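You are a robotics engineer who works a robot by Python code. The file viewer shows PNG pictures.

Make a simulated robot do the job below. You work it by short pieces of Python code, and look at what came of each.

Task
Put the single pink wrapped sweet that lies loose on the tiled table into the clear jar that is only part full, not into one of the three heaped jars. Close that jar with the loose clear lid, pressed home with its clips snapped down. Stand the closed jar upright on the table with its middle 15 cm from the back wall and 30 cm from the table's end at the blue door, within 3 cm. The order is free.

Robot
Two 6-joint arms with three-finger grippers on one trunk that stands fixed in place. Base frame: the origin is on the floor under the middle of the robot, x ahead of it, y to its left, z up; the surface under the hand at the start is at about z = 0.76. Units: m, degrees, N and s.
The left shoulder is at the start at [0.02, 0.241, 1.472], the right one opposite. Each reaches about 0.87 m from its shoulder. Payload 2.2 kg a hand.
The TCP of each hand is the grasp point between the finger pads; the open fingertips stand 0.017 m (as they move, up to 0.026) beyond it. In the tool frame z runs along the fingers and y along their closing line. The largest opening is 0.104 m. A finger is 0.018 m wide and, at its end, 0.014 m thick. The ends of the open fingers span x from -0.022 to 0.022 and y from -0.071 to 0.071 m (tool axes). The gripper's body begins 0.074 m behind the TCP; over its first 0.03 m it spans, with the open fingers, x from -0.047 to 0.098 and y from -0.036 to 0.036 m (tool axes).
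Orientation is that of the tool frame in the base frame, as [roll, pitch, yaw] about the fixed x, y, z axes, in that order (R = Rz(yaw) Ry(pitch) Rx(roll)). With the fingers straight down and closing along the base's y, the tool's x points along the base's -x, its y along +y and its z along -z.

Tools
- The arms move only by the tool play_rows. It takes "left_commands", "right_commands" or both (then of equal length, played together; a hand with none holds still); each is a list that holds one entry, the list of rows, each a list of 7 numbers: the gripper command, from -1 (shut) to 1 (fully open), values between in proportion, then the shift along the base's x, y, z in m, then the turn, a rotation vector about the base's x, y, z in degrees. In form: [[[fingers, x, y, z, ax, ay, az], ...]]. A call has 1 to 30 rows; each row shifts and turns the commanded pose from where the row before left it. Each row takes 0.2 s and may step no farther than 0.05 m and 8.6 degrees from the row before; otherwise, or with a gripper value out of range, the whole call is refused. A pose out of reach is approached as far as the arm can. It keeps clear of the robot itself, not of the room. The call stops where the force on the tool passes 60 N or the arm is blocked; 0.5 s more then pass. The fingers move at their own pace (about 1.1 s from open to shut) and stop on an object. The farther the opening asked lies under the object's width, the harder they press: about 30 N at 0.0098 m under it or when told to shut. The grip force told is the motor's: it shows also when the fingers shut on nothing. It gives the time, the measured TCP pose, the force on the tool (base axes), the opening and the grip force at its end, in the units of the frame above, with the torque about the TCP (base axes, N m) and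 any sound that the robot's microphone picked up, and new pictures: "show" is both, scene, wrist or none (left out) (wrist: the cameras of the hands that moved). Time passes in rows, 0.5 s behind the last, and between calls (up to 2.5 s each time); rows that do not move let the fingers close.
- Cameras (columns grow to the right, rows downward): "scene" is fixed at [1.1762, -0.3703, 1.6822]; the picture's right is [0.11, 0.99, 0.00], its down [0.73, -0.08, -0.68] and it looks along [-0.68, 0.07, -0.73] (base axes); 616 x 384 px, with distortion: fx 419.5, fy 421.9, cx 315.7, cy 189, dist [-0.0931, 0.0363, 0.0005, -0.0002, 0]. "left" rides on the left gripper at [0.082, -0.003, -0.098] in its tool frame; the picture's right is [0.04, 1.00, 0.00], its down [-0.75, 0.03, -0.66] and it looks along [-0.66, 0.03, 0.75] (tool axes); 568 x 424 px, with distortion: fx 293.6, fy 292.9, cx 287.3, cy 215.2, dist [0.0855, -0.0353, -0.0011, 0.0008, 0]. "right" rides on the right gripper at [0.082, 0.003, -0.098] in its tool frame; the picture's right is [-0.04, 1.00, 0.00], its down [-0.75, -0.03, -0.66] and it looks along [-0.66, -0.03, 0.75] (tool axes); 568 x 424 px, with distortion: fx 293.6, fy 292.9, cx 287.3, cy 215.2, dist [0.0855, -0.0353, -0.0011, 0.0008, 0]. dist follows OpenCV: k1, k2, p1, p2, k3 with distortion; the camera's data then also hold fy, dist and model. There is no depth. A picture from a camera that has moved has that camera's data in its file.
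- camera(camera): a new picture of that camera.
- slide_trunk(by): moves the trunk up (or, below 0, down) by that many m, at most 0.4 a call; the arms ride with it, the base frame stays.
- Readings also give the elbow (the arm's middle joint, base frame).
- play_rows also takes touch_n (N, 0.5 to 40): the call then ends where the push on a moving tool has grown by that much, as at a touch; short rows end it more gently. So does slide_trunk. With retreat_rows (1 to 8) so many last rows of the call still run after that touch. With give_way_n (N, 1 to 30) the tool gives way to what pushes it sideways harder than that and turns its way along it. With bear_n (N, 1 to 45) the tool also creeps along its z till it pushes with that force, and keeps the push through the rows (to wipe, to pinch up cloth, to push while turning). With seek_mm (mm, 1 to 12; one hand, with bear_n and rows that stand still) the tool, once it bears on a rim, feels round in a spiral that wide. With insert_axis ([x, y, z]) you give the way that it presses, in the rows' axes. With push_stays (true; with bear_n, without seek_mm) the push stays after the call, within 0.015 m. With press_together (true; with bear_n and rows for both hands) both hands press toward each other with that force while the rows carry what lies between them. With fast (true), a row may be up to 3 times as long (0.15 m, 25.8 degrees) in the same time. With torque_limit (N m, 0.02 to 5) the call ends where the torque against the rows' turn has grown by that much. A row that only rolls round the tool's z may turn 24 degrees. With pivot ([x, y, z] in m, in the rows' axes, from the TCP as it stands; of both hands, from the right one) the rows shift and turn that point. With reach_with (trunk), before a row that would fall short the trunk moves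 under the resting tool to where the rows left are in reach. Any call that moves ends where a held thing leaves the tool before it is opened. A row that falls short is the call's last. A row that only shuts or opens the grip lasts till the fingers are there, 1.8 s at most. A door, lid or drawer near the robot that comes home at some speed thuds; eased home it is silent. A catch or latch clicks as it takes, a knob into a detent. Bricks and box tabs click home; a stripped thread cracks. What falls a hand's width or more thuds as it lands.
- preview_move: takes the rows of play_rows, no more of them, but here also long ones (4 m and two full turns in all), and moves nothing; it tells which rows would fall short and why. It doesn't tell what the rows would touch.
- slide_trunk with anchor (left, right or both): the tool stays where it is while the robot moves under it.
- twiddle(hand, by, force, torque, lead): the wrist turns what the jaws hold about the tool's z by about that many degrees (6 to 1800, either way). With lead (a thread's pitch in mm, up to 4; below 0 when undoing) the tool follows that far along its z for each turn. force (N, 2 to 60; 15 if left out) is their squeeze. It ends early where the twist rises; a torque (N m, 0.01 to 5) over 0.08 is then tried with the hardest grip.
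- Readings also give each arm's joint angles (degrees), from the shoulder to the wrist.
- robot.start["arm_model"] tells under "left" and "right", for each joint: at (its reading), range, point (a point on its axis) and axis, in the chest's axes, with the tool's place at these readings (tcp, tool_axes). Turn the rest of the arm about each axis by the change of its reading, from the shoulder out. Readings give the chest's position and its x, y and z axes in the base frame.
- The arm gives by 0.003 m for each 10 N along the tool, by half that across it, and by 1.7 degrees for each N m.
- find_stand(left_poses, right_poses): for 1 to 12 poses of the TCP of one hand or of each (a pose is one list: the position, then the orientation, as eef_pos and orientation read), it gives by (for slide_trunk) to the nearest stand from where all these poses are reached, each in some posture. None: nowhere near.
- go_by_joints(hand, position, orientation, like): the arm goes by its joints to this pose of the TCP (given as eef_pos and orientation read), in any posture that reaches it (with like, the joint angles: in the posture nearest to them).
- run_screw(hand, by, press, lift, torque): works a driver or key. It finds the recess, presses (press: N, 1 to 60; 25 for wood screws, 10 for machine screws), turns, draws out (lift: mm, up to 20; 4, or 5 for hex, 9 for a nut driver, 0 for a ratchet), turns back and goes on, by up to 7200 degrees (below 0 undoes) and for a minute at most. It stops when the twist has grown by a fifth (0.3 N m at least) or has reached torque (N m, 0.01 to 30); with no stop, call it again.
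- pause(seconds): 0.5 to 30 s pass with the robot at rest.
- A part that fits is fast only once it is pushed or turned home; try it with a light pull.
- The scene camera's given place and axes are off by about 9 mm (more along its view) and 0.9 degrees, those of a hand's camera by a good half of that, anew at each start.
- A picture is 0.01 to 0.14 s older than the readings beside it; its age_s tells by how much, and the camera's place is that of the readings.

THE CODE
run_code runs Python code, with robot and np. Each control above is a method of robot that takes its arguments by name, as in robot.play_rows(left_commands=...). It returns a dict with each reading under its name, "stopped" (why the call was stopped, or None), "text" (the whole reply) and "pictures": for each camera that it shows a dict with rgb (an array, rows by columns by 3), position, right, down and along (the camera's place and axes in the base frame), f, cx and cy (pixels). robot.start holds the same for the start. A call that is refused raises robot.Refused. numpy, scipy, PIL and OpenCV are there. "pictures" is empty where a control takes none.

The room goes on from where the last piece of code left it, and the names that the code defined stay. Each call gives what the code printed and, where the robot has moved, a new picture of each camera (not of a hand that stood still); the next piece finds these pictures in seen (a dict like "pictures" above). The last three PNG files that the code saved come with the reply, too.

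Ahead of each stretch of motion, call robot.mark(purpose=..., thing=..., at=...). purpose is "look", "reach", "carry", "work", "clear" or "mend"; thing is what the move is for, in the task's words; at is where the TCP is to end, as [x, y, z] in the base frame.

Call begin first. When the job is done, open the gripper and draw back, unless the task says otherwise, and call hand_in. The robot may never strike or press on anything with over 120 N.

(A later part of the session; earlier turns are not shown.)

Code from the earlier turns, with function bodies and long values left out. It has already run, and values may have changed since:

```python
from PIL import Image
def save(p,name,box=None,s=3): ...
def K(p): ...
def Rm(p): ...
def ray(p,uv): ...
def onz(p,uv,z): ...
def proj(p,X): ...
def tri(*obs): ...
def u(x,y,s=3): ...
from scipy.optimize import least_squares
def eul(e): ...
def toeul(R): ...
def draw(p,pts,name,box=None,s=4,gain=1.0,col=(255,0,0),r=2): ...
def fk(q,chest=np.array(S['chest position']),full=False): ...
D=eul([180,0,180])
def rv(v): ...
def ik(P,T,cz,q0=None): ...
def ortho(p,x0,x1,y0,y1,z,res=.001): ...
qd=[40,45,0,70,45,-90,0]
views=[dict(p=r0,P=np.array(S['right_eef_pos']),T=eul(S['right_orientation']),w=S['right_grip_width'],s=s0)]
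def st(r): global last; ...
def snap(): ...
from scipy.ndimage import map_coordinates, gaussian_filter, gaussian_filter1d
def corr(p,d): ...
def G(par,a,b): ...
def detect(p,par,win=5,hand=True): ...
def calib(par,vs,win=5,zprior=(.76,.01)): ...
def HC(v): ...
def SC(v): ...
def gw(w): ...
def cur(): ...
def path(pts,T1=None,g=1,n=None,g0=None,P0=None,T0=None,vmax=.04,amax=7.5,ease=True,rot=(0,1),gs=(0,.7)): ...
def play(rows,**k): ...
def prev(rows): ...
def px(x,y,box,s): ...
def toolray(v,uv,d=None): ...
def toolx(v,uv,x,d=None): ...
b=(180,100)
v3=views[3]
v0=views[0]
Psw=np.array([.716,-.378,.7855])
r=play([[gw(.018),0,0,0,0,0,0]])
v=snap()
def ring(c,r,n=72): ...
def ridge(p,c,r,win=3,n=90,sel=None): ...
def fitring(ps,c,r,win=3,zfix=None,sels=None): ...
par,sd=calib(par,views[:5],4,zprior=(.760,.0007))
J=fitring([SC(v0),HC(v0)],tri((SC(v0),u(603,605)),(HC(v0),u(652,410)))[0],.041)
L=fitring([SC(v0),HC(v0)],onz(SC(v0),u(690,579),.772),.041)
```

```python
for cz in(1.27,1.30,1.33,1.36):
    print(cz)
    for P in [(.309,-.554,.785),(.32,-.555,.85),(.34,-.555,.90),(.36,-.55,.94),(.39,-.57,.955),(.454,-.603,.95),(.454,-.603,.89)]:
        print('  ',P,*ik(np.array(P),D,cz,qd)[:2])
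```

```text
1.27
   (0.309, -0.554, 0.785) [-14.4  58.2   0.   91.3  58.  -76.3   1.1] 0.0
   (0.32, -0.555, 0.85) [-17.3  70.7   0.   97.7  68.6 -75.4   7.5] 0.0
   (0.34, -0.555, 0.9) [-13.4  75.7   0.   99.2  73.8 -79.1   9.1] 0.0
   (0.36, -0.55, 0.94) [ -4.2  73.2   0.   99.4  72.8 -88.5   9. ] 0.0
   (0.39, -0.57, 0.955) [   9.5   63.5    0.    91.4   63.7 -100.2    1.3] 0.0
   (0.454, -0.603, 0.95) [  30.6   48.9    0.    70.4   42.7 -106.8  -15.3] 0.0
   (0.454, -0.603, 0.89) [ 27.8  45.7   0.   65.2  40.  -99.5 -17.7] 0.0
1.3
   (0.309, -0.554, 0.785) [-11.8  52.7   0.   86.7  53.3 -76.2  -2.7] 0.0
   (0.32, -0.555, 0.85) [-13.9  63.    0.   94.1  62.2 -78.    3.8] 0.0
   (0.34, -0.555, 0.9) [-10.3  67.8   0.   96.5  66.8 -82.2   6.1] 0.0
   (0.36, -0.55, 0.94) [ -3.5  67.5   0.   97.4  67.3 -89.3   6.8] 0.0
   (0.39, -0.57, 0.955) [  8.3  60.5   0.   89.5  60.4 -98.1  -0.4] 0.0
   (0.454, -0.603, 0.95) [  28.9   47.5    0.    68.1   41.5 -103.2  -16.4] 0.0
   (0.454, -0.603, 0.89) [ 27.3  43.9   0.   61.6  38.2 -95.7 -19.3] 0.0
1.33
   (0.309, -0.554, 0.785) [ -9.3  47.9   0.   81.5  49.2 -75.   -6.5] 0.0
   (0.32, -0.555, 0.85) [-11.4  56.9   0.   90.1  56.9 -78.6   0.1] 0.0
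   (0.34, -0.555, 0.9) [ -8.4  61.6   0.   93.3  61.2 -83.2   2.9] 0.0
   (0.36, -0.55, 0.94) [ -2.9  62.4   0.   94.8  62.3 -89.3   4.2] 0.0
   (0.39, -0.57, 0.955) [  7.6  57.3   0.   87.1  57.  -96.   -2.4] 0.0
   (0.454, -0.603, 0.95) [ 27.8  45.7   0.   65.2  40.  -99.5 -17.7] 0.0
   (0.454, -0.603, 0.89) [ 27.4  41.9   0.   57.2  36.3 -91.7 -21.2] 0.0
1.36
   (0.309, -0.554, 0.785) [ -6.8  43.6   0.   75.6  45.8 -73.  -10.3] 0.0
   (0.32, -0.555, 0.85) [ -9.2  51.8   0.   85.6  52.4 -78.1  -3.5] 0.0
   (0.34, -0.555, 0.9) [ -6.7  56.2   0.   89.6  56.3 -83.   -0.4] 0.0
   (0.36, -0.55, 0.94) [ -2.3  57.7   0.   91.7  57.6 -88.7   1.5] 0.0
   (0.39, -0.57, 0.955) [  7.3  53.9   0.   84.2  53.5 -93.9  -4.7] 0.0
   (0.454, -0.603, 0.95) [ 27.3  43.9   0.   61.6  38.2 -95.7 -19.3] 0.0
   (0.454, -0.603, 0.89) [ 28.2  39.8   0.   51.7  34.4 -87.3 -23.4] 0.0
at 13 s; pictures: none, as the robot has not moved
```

```python
Jc=J[0][:3].copy();Lc=L[0][:3].copy()
def Y(a): return rv([0,0,a])@D
robot.mark(purpose='carry',thing='pink wrapped sweet',at=[Jc[0],Jc[1],.931])
P,T=cur()
r=play(path([P+[0,0,.02],[.672,-.41,.815]],rv([0,-8,0])@Y(0),gw(.018),n=5))
if not r['stopped'] and r['right_grip_width']>.021:
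    r=robot.slide_trunk(by=.195);st(r);v=snap()
    rows=path([[.50,-.565,1.0],[Jc[0],Jc[1],.99],[Jc[0],Jc[1],.95]],Y(-45),gw(.018));print(len(rows));prev(rows)
```

```text
{'stopped': None, 'clock': 13.9, 'right_eef_pos': [0.6704, -0.4105, 0.8137], 'right_orientation': [-179.7, 8.0, -180.0], 'right_ft_force': [-0.1, -0.5, 0.1], 'right_ft_torque': [-0.01, 0.02, 0.0], 'right_grip_width': 0.0247, 'right_gripper_force': 17.6, 'right_joint angles': [65.3, 18.3, 0.0, 57.8, 12.4, -107.4, -10.2], 'chest position': [0.0385, -0.0001, 1.0708]}
["right joints allow a turn about the tool's z of: [180.0, -160.0]"]
{'stopped': None, 'clock': 16.9, 'right_eef_pos': [0.6712, -0.4102, 1.0088], 'right_orientation': [-179.7, 8.0, -179.9], 'right_ft_force': [0.2, 0.4, 1.2], 'right_ft_torque': [-0.02, 0.0, -0.03], 'right_grip_width': 0.0247, 'right_gripper_force': 17.8, 'right_joint angles': [66.1, 16.4, 0.0, 42.7, 9.0, -99.9, -12.3], 'chest position': [0.0082, 0.0002, 1.2669]}
[]
11
every row is in reach
at 17 s; pictures: scene, right, left
```

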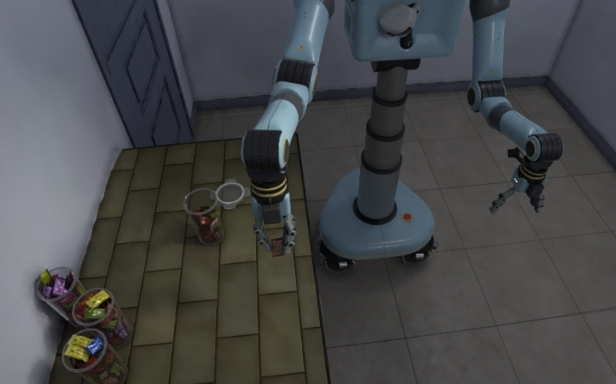

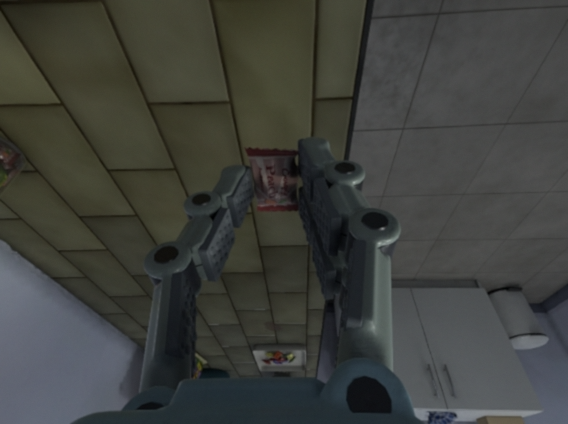

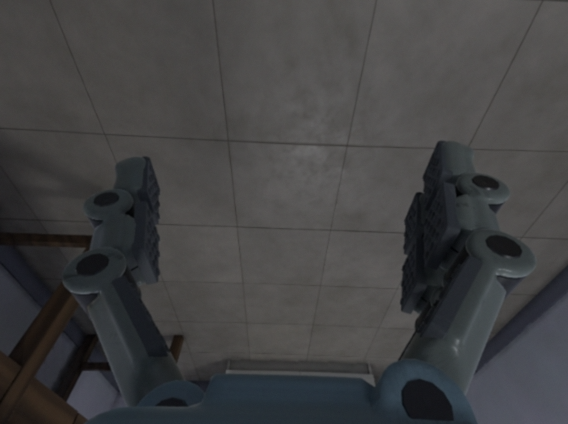

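```python
rows=path([[.52,-.545,.98],[Jc[0],Jc[1],.985],[Jc[0],Jc[1],.934]],Y(-45),gw(.018),n=13)
r=play(rows);v=snap()
draw(HC(v),ring(Jc,.0415),'a.png',(130,60,440,320),4,1.5)
draw(SC(v),ring(Jc,.0415),'b.png',(160,135,270,255),8,1.5)
```

```text
{'stopped': None, 'clock': 20.0, 'right_eef_pos': [0.4531, -0.6012, 0.9341], 'right_orientation': [-179.9, 0.1, 134.6], 'right_ft_force': [-0.1, -0.6, 0.1], 'right_ft_torque': [-0.05, 0.02, 0.0], 'right_grip_width': 0.0247, 'right_gripper_force': 17.3, 'right_joint angles': [29.2, 50.1, 0.0, 72.1, 44.8, -105.2, 31.1], 'chest position': [0.0078, 0.0003, 1.267]}
["right joints allow a turn about the tool's z of: [140.0, -200.0]"]
at 20 s; pictures: scene, right, a.png, b.png
```

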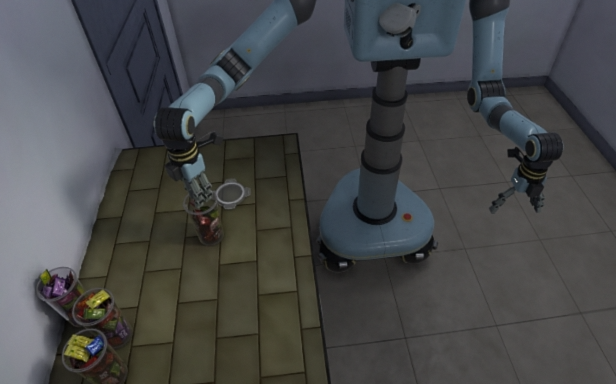

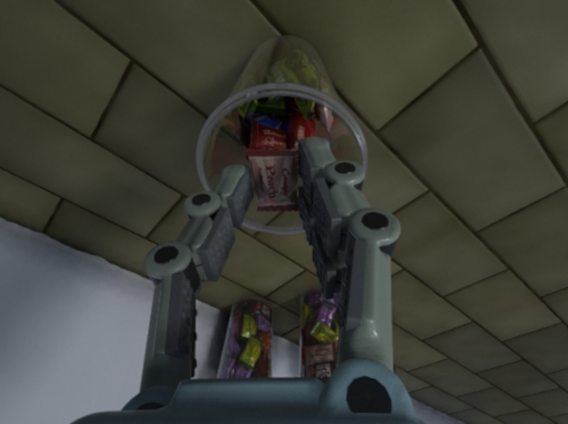

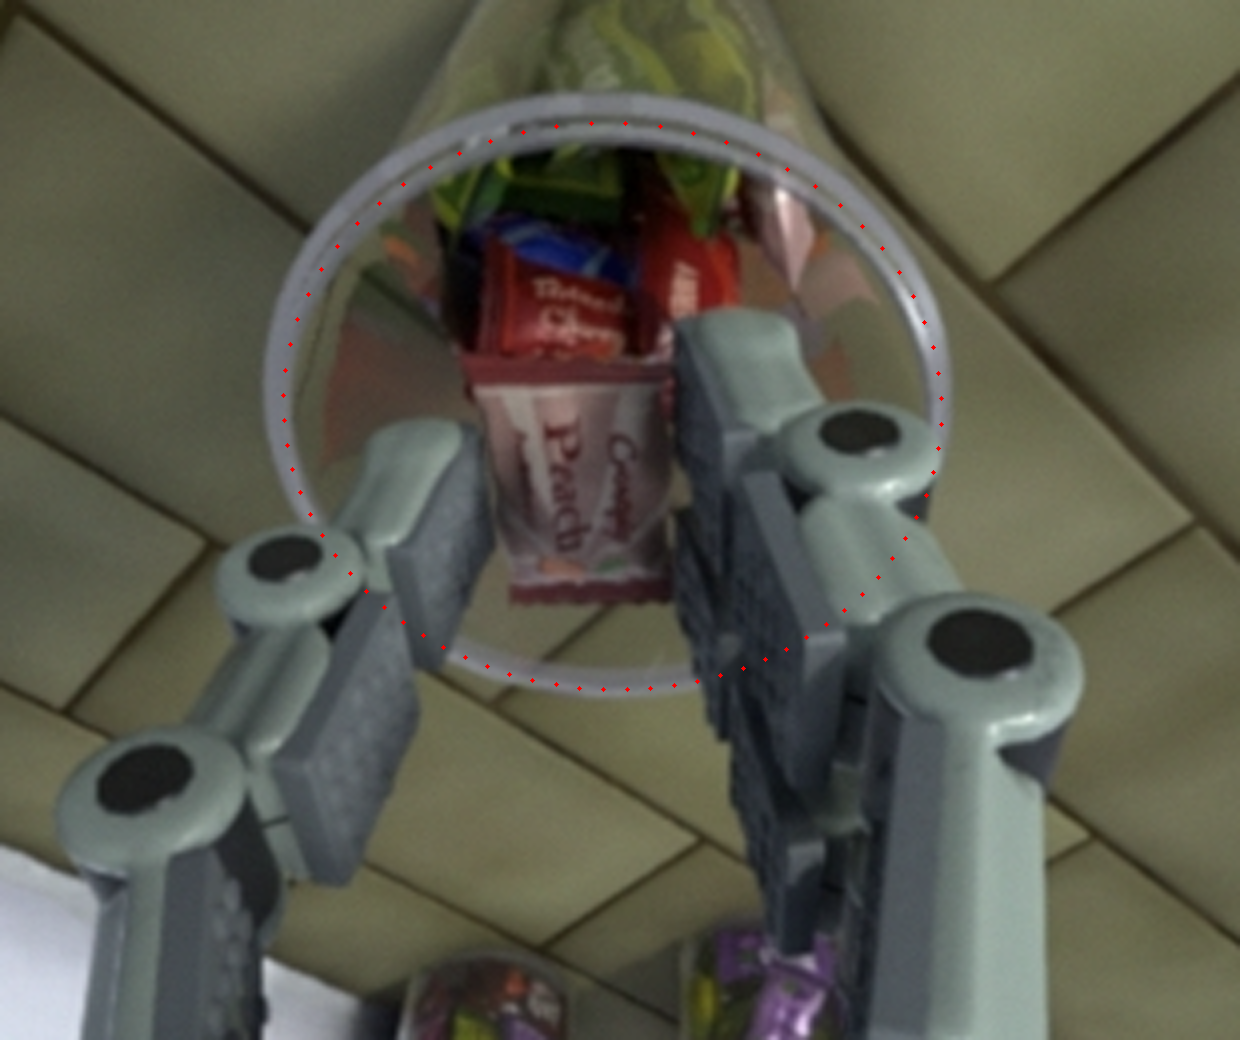

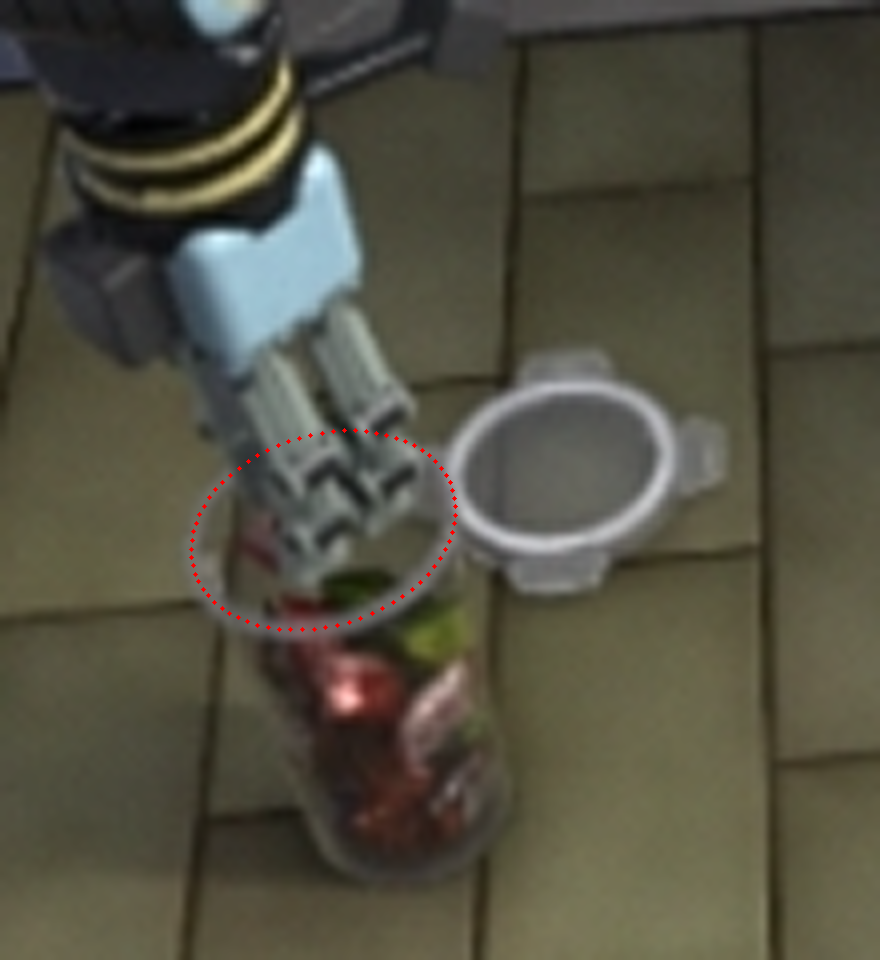

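```python
vJ=v
robot.mark(purpose='carry',thing='pink wrapped sweet',at=[Jc[0],Jc[1],.924])
r=play([[gw(.018),0,0,-.006,0,0,0],[gw(.018),0,0,-.004,0,0,0],[gw(.032),0,0,0,0,0,0]]);v=snap();vJ2=v
save(v['p'],'a.png',(130,30,440,320),4)
rows=path([[Jc[0],Jc[1],.975],[.37,-.55,.97],[.325,-.55,.90],[Lc[0],Lc[1],.825]],Y(-45),1,g0=gw(.032),n=11,gs=(.15,.8))
prev(rows)
P=cur()[0].copy()
for w in rows:
    P+=w[1:4];print(P,round(w[0],2),round(np.linalg.norm(P[:2]-Jc[:2]),3),ik(P-[.008,0,0],Y(-45),1.267,qd)[:2])
```

```text
{'stopped': None, 'clock': 21.3, 'right_eef_pos': [0.4527, -0.6026, 0.924], 'right_orientation': [-179.9, 0.0, 134.7], 'right_ft_force': [0.7, -0.1, -0.5], 'right_ft_torque': [0.01, 0.0, 0.02], 'right_grip_width': 0.0316, 'right_gripper_force': 0.1, 'right_joint angles': [28.8, 49.6, 0.0, 71.2, 44.3, -104.2, 30.6], 'chest position': [0.0078, 0.0002, 1.267]}
["right joints allow a turn about the tool's z of: [140.0, -200.0]"]
every row is in reach
[ 0.4512 -0.6015  0.9352] -0.38 0.003 (array([  26.8,   50.3,    0. ,   72.7,   45.4, -105.1,   31.3]), 0.0)
[ 0.4416 -0.5957  0.9485] -0.32 0.014 (array([  24.4,   52.8,    0. ,   77.1,   49. , -106.3,   34.3]), 0.0)
[ 0.4226 -0.5854  0.9545] -0.12 0.036 (array([  18.6,   57.2,    0. ,   83.7,   55.6, -105.1,   39.5]), 0.0)
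[ 0.3992 -0.5742  0.9506] 0.07 0.062 (array([  10. ,   63.2,    0. ,   90.3,   63.2, -100.2,   45.3]), 0.0)
[ 0.3757 -0.5647  0.9382] 0.26 0.087 (array([ -0.5,  70.5,   0. ,  95.7,  70.5, -91.5,  50.4]), 0.0)
[ 0.3545 -0.5579  0.9195] 0.46 0.109 (array([-12.2,  78.6,   0. ,  99.3,  76.8, -79.8,  54.3]), 0.0)
[ 0.3375 -0.5542  0.8972] 0.65 0.126 (array([-24.3,  86.9,   0. , 101.1,  82. , -66.8,  57.1]), 0.0)
[ 0.3249 -0.5528  0.8741] 0.85 0.138 (array([-27.5,  85.7,   0. , 101.3,  80. , -63.9,  57.5]), 0.0)
[ 0.3165 -0.5528  0.853 ] 1.0 0.146 (array([-25.5,  79.4,   0. , 100.4,  74.8, -66.9,  56.2]), 0.0)
[ 0.3114 -0.5534  0.836 ] 1.0 0.151 (array([-23.9,  74.7,   0. ,  99.2,  71. , -68.8,  54.6]), 0.0)
[ 0.3087 -0.5539  0.825 ] 1.0 0.153 (array([-22.9,  71.8,   0. ,  98.2,  68.7, -69.9,  53.3]), 0.0)
at 21 s; pictures: scene, right, a.png
```

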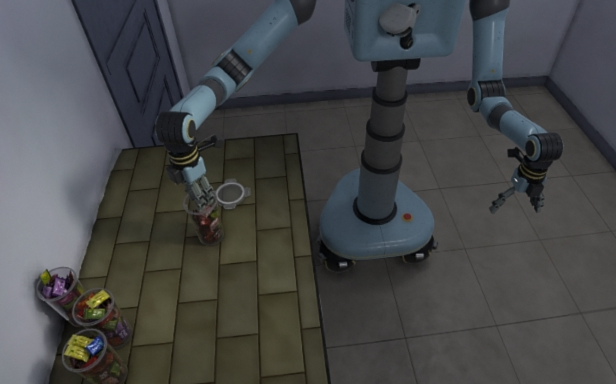

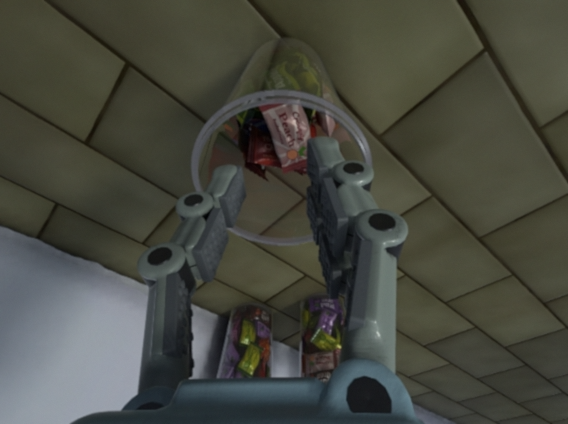

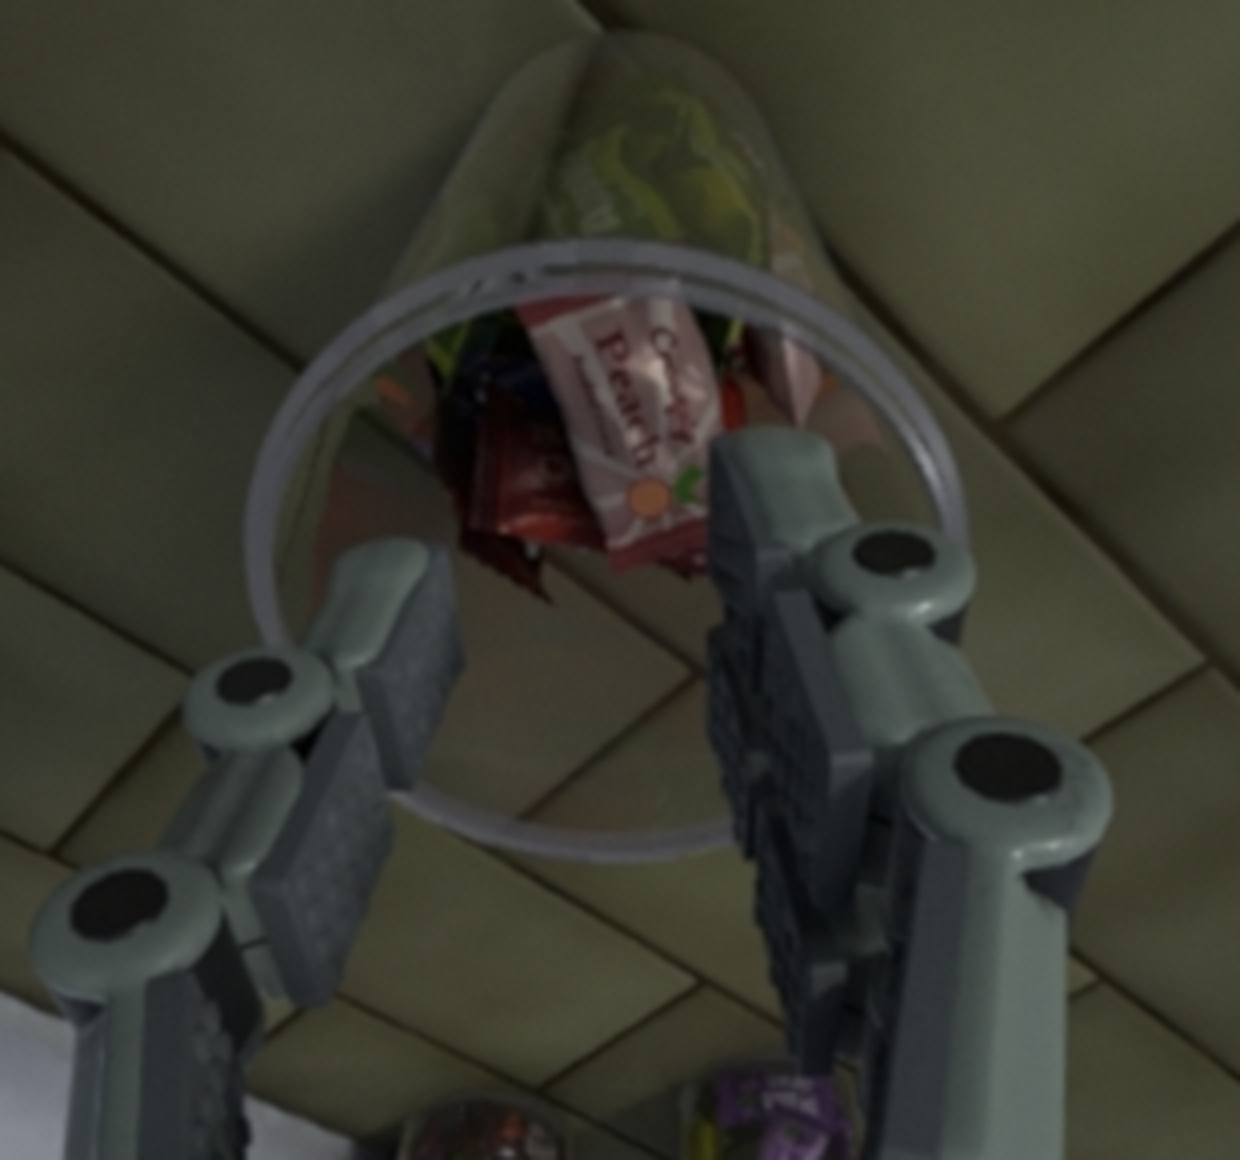

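```python
rows=path([[Jc[0],Jc[1],.985],[.39,-.535,.97],[.335,-.52,.88],[Lc[0],Lc[1],.815]],Y(-45),1,g0=gw(.032),n=11,gs=(.15,.8))
P=cur()[0].copy();m=0
for w in rows:
    P+=w[1:4];q,e,_=ik(P-[.008,0,0],Y(-45),1.267,qd);m=max(m,q[1]);print(P,round(np.linalg.norm(P[:2]-Jc[:2]),3),q[1],e)
if m<76:
    robot.mark(purpose='reach',thing='loose clear lid',at=[Lc[0],Lc[1],.783])
    r=play(rows);v=snap();vL=v
    draw(HC(v),ring(Lc,.04),'a.png',(60,20,500,320),4,1.5)
    draw(SC(v),None,'b.png',(180,135,280,235),10,1.5)
```

```text
[ 0.4518 -0.6015  0.936 ] 0.002 50.2 0.0
[ 0.4446 -0.5941  0.9515] 0.013 52.2 0.0
[ 0.4274 -0.5788  0.9572] 0.036 55.9 0.0
[ 0.406  -0.5628  0.9494] 0.062 60.3 0.0
[ 0.3843 -0.55    0.9327] 0.087 65.0 0.0
[ 0.3641 -0.5417  0.9108] 0.109 69.2 0.0
[ 0.3463 -0.5382  0.8866] 0.125 71.9 0.0
[ 0.3317 -0.5392  0.8627] 0.138 72.4 0.0
[ 0.3206 -0.5434  0.8416] 0.146 71.3 0.0
[ 0.313  -0.5491  0.8253] 0.151 69.7 0.0
[ 0.3087 -0.5539  0.815 ] 0.153 68.5 0.0
{'stopped': None, 'clock': 24.1, 'right_eef_pos': [0.3115, -0.5536, 0.8159], 'right_orientation': [179.7, -0.1, 134.9], 'right_ft_force': [-0.2, 0.0, -0.1], 'right_ft_torque': [0.04, -0.01, -0.01], 'right_grip_width': 0.1038, 'right_gripper_force': 0.0, 'right_joint angles': [-19.0, 68.8, 0.0, 96.6, 66.9, -71.6, 51.4], 'chest position': [0.0077, 0.0003, 1.267]}
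["right joints allow a turn about the tool's z of: [120.0, -220.0]"]
at 24 s; pictures: scene, right, a.png, b.png
```

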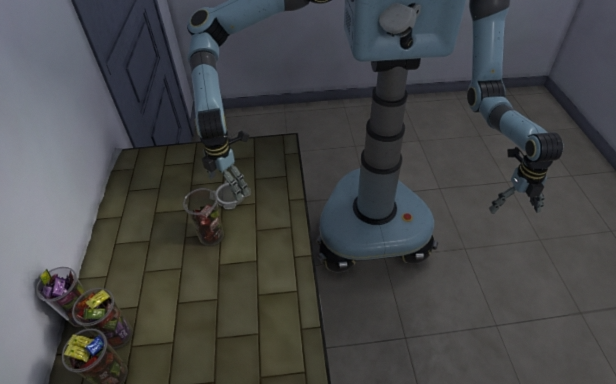

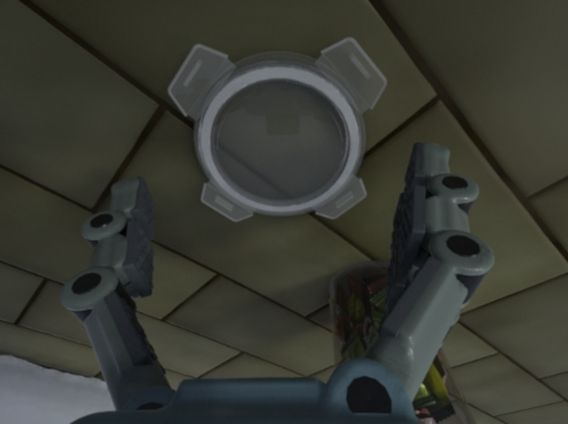

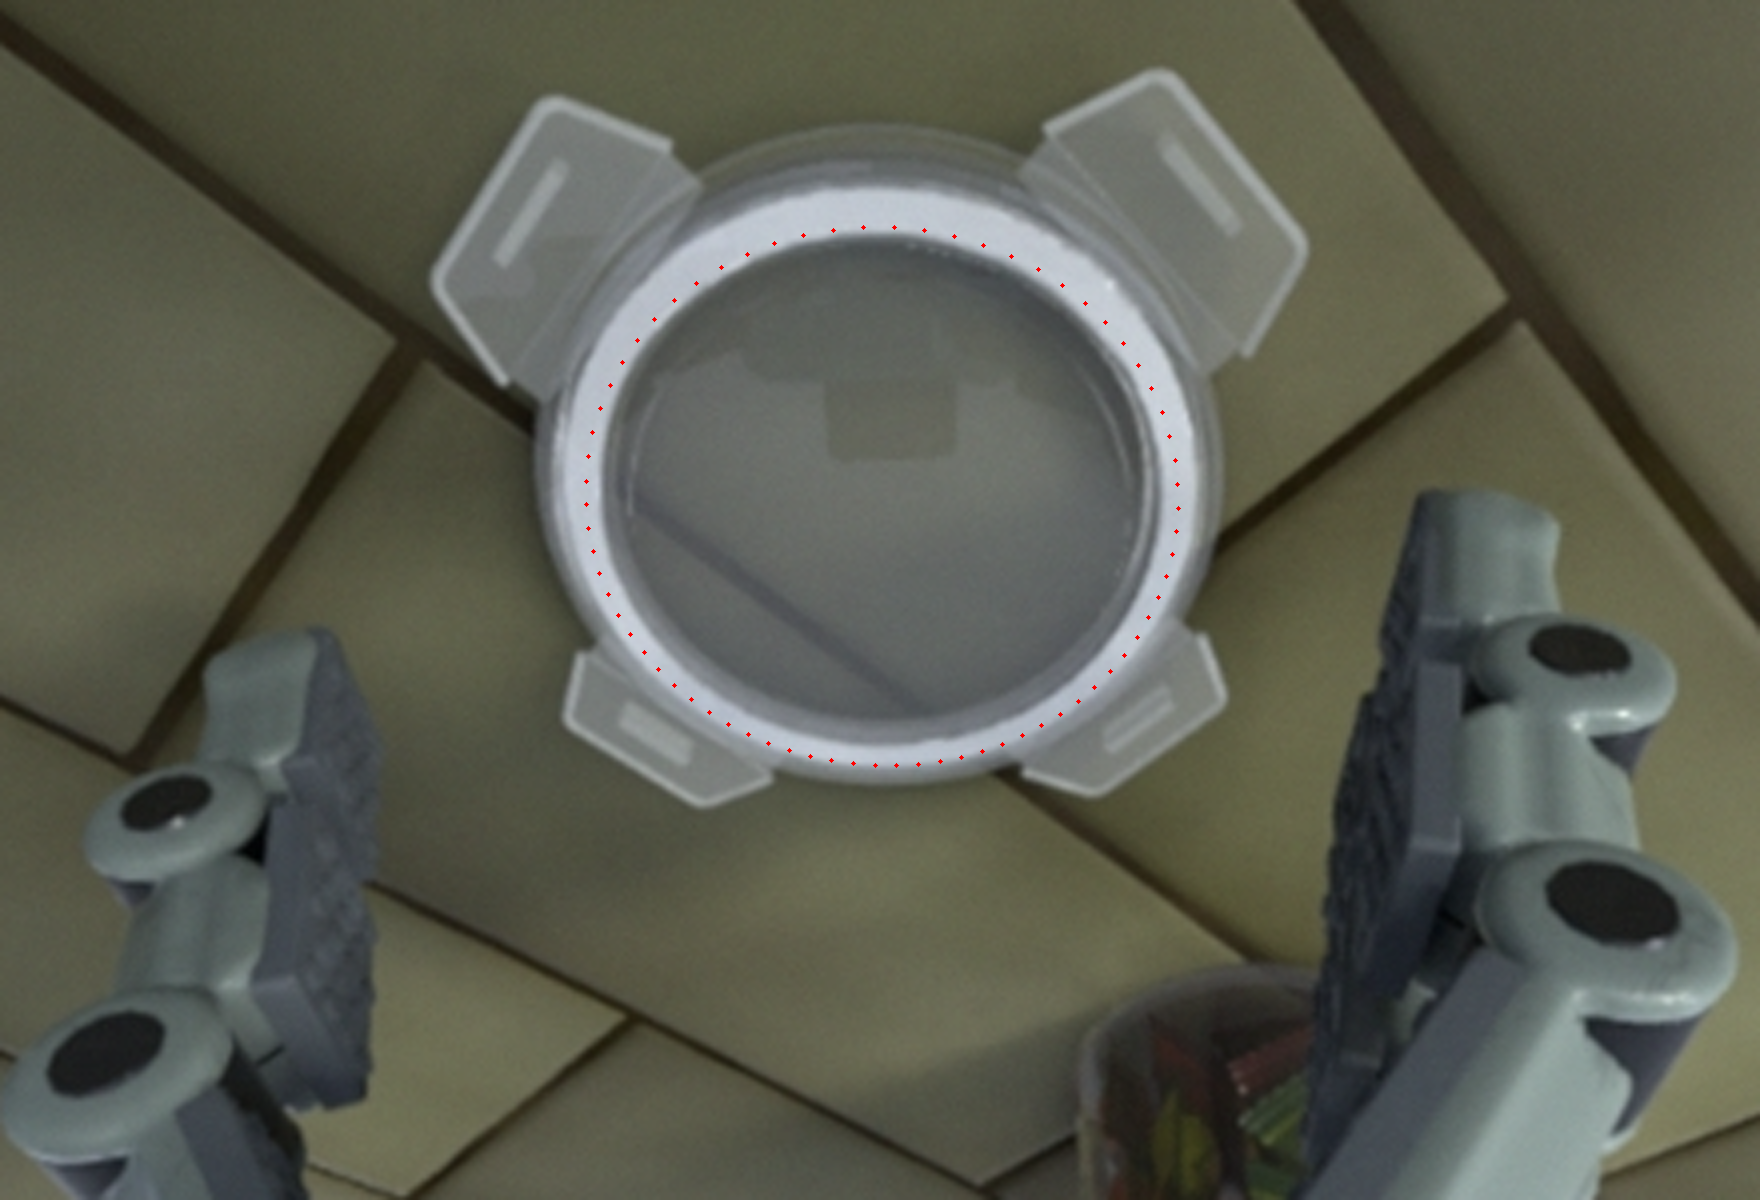

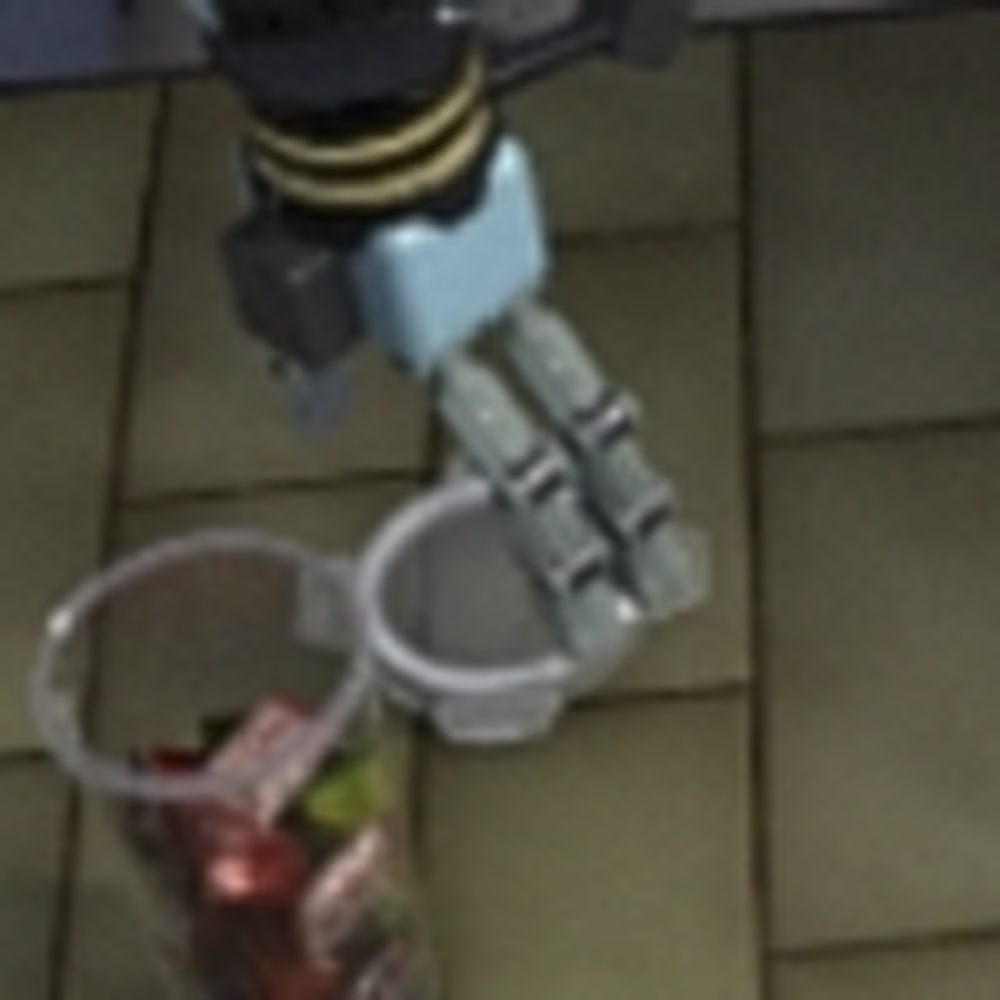

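```python
cv_=[views[i] for i in (0,1,2,3,4,6,7,8,9)]
for w in (6,4): par,sd=calib(par,cv_,w,zprior=(.760,.0007))
print(par,sd,sep='\n')
def edge(p,c,r,sign,win=3,n=120,sel=None):
    g=gaussian_filter(p['rgb'].astype(float)[...,2],.6);A=proj(p,ring(c,r,n));B=proj(p,ring(c,r+.001,n));out=[];ts=np.arange(-win,win+.01,.1)
    for k in range(n):
        if sel is not None and not sel(k*360/n):continue
        a=A[k]
        if not(win<a[0]<g.shape[1]-win and win<a[1]<g.shape[0]-win):continue
        t=A[(k+1)%n]-A[k-1];t/=np.linalg.norm(t);nn=np.array([-t[1],t[0]]);nn*=np.sign(nn@(B[k]-a));Q=a+ts[:,None]*nn
        pr=np.gradient(map_coordinates(g,[Q[:,1],Q[:,0]],order=3))*sign;m=np.argmax(pr)
        if 0<m<len(ts)-1:out.append(Q[m])
    return np.array(out)
def circ(obs,x,fix={}):
    rs=[ray(p,uv) for p,U in obs for uv in U];O=np.array([a for a,b in rs]);Dd=np.array([b for a,b in rs])
    def f(x):
        X=O+Dd*((x[2]-O[:,2])/Dd[:,2])[:,None];e=(np.linalg.norm(X[:,:2]-x[:2],axis=1)-x[3])*1000
        return np.r_[np.sign(e)*np.sqrt(np.log1p((e/.4)**2)),[(x[k]-val)*1e6 for k,val in fix.items()]]
    s=least_squares(f,x,x_scale=.001);return s.x
b=(60,20)
p=HC(vL)
c0=circ([(p,[px(*q,b,4) for q in[(880,208),(582,480),(1177,490),(880,755),(660,295),(1100,295),(660,675),(1100,680)]])],np.r_[Lc,.04],{2:.771});print(c0)
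L=fitring([SC(v0),HC(v0),p],c0[:3],c0[3]);print(L)
sk=[px(*q,b,4) for q in[(880,123),(780,135),(710,163),(980,138),(1030,157)]]
print('skirt bottom',[round(np.linalg.norm(onz(p,q,.76)[:2]-c0[:2]),4) for q in sk])
for z in(.762,.766,.77,.774):
    print(z,'sides',[round(np.linalg.norm(onz(p,px(*q,b,4),z)[:2]-c0[:2]),4) for q in[(534,470),(1223,470),(560,590),(1200,590),(880,786)]])
    for q1,q2 in [((432,280),(550,95)),((1163,68),(1308,248)),((564,718),(702,809)),((1227,700),(1095,797)),((505,385),(672,142)),((1043,128),(1248,357)),((577,653),(773,780)),((1205,635),(1020,775))]:
        a1,a2=onz(p,px(*q1,b,4),z),onz(p,px(*q2,b,4),z);m=(a1+a2)[:2]/2-c0[:2]
        print('   r %.4f ang %.1f w %.4f'%(np.linalg.norm(m),np.degrees(np.arctan2(m[1],m[0])),np.linalg.norm(a1-a2)),end=';')
    print()
o=ortho(p,c0[0]-.075,c0[0]+.075,c0[1]-.075,c0[1]+.075,.769,.00015)
Image.fromarray(np.clip(o*1.7,0,255).astype(np.uint8)).save('a.png')
draw(p,None,'b.png',(260,25,400,145),10,1.8)
```

```text
288 0.16 | 192 0.2 | 97 0.19 | 61 0.18 | 54 0.19 | 214 0.15 | 257 0.2 | 250 0.21 | 113 0.18 | 371 0.16 | 
291 0.16 | 192 0.2 | 96 0.18 | 61 0.18 | 53 0.19 | 212 0.16 | 257 0.2 | 247 0.21 | 110 0.21 | 371 0.16 | 
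[ 0.0072 -0.0009 -0.0016  0.028  -0.3509 -0.3865 -0.0073  0.0003 -0.0019
  0.2166 -0.4024  0.9674  0.551  -0.4767  0.1003  0.0983  0.01    0.7596]
[0.0004 0.0006 0.0005 0.0229 0.0495 0.0471 0.0017 0.0017 0.0013 0.0768
 0.0775 0.0749 0.0004 0.0004 0.0001 0.0001 0.0613 0.0006]
[ 0.3093 -0.5498  0.771   0.0403]
(array([ 0.3082, -0.5506,  0.7716,  0.0398]), 207, np.float64(0.38))
skirt bottom [np.float64(0.0462), np.float64(0.0464), np.float64(0.0466), np.float64(0.0462), np.float64(0.0462)]
0.762 sides [np.float64(0.0488), np.float64(0.0471), np.float64(0.0511), np.float64(0.0491), np.float64(0.0537)]
   r 0.0605 ang -177.5 w 0.0273;   r 0.0594 ang 88.2 w 0.0276;   r 0.0652 ang -88.5 w 0.0284;   r 0.0641 ang -2.6 w 0.0282;   r 0.0477 ang -176.8 w 0.0384;   r 0.0467 ang 87.8 w 0.0386;   r 0.0521 ang -88.4 w 0.0386;   r 0.0513 ang -3.2 w 0.0390;
0.766 sides [np.float64(0.0476), np.float64(0.0462), np.float64(0.0491), np.float64(0.0474), np.float64(0.0502)]
   r 0.0602 ang -179.0 w 0.0266;   r 0.0594 ang 89.5 w 0.0269;   r 0.0619 ang -89.7 w 0.0276;   r 0.0611 ang -1.2 w 0.0275;   r 0.0477 ang -178.8 w 0.0374;   r 0.0470 ang 89.5 w 0.0376;   r 0.0491 ang -89.8 w 0.0376;   r 0.0486 ang -1.4 w 0.0380;
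0.77 sides [np.float64(0.0465), np.float64(0.0454), np.float64(0.0472), np.float64(0.0457), np.float64(0.0467)]
   r 0.0599 ang 179.4 w 0.0259;   r 0.0595 ang 90.9 w 0.0262;   r 0.0586 ang -91.0 w 0.0269;   r 0.0581 ang 0.4 w 0.0268;   r 0.0478 ang 179.2 w 0.0364;   r 0.0474 ang 91.2 w 0.0366;   r 0.0462 ang -91.5 w 0.0366;   r 0.0459 ang 0.6 w 0.0369;
0.774 sides [np.float64(0.0456), np.float64(0.0447), np.float64(0.0453), np.float64(0.0442), np.float64(0.0433)]
   r 0.0597 ang 177.8 w 0.0252;   r 0.0595 ang 92.2 w 0.0254;   r 0.0554 ang -92.4 w 0.0261;   r 0.0551 ang 2.2 w 0.0260;   r 0.0479 ang 177.3 w 0.0354;   r 0.0478 ang 92.8 w 0.0356;   r 0.0433 ang -93.4 w 0.0356;   r 0.0433 ang 2.8 w 0.0359;
at 24 s; pictures: a.png, b.png
```

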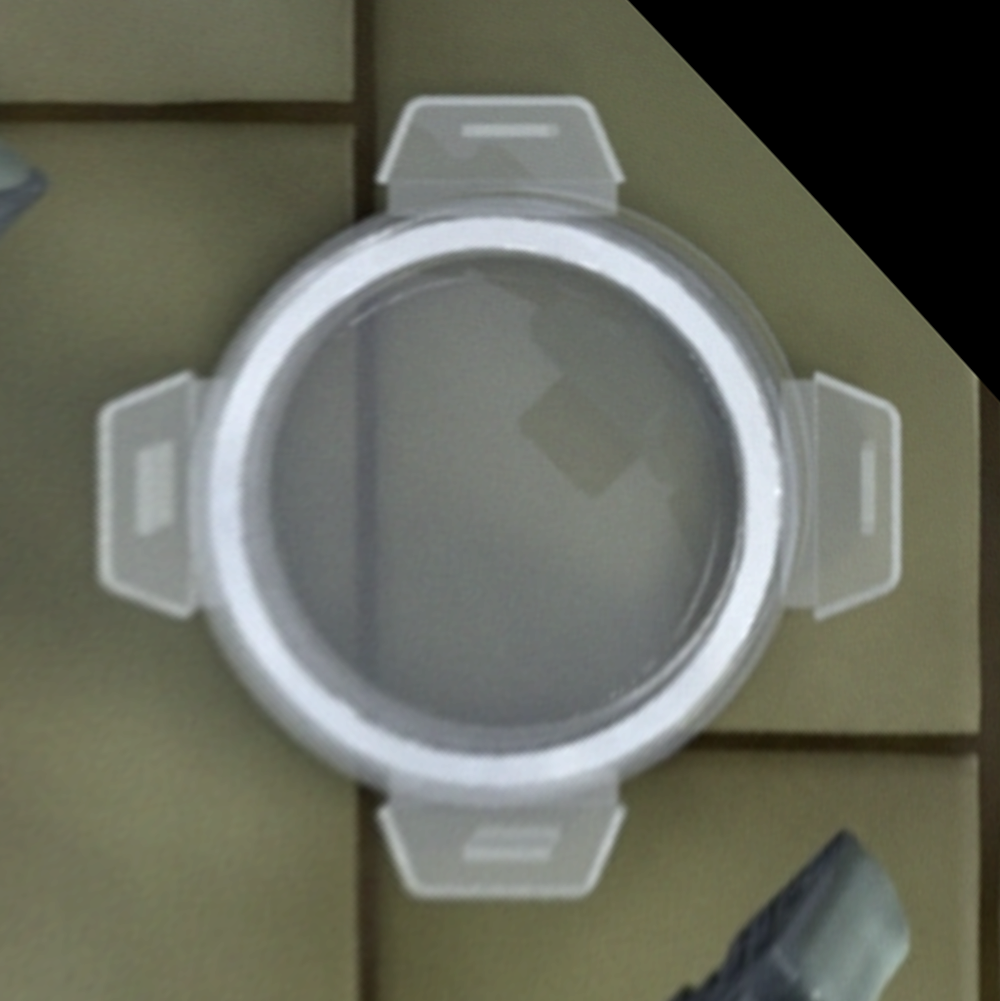

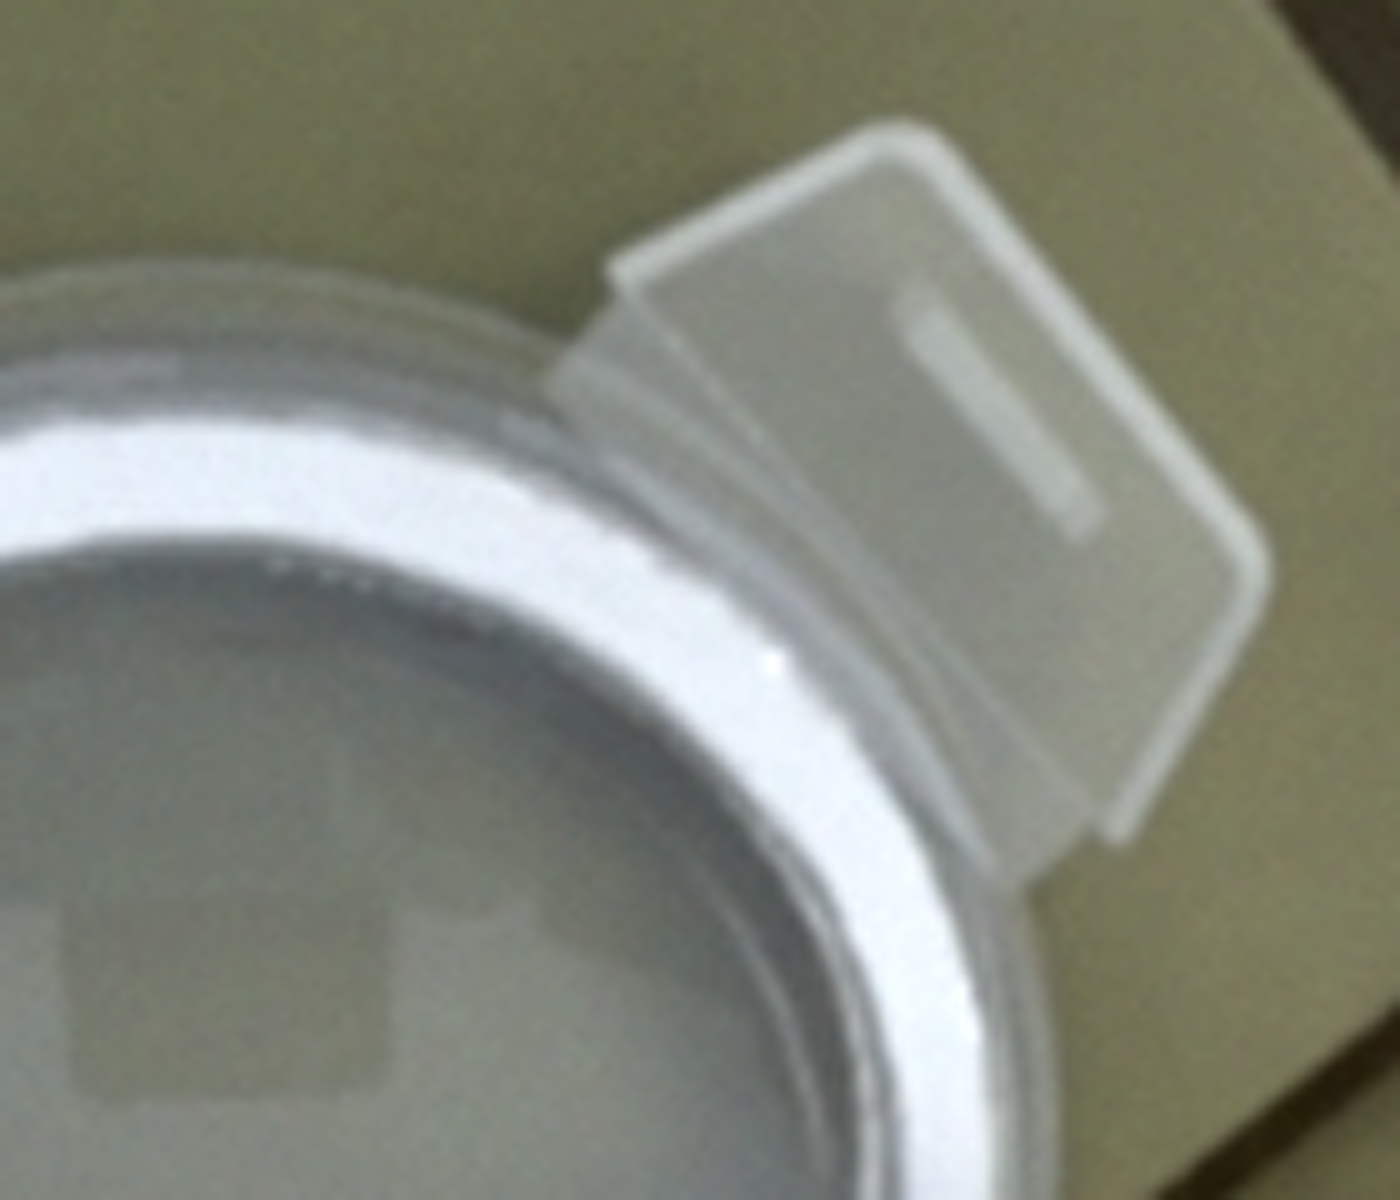

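```python
Lc=np.array([.309,-.550,.771])
robot.mark(purpose='reach',thing='loose clear lid',at=[Lc[0],Lc[1],.783])
r=play(path([[Lc[0],Lc[1],.805],[Lc[0],Lc[1],.783]],Y(-45),gw(.098),n=5,g0=1),touch_n=4);v=snap()
draw(HC(v),None,'a.png',(60,40,500,320),4,1.5)
draw(SC(v),None,'b.png',(180,135,280,235),10,1.5)
```

```text
{'stopped': None, 'clock': 25.9, 'right_eef_pos': [0.3079, -0.5512, 0.7833], 'right_orientation': [-179.7, 0.0, 135.4], 'right_ft_force': [-0.2, 0.4, 0.0], 'right_ft_torque': [0.04, -0.01, -0.01], 'right_grip_width': 0.0979, 'right_gripper_force': 0.1, 'right_joint angles': [-16.0, 60.9, 0.0, 93.8, 59.7, -74.1, 48.1], 'chest position': [0.0077, 0.0002, 1.267]}
["right joints allow a turn about the tool's z of: [120.0, -220.0]"]
at 26 s; pictures: scene, right, a.png, b.png
```

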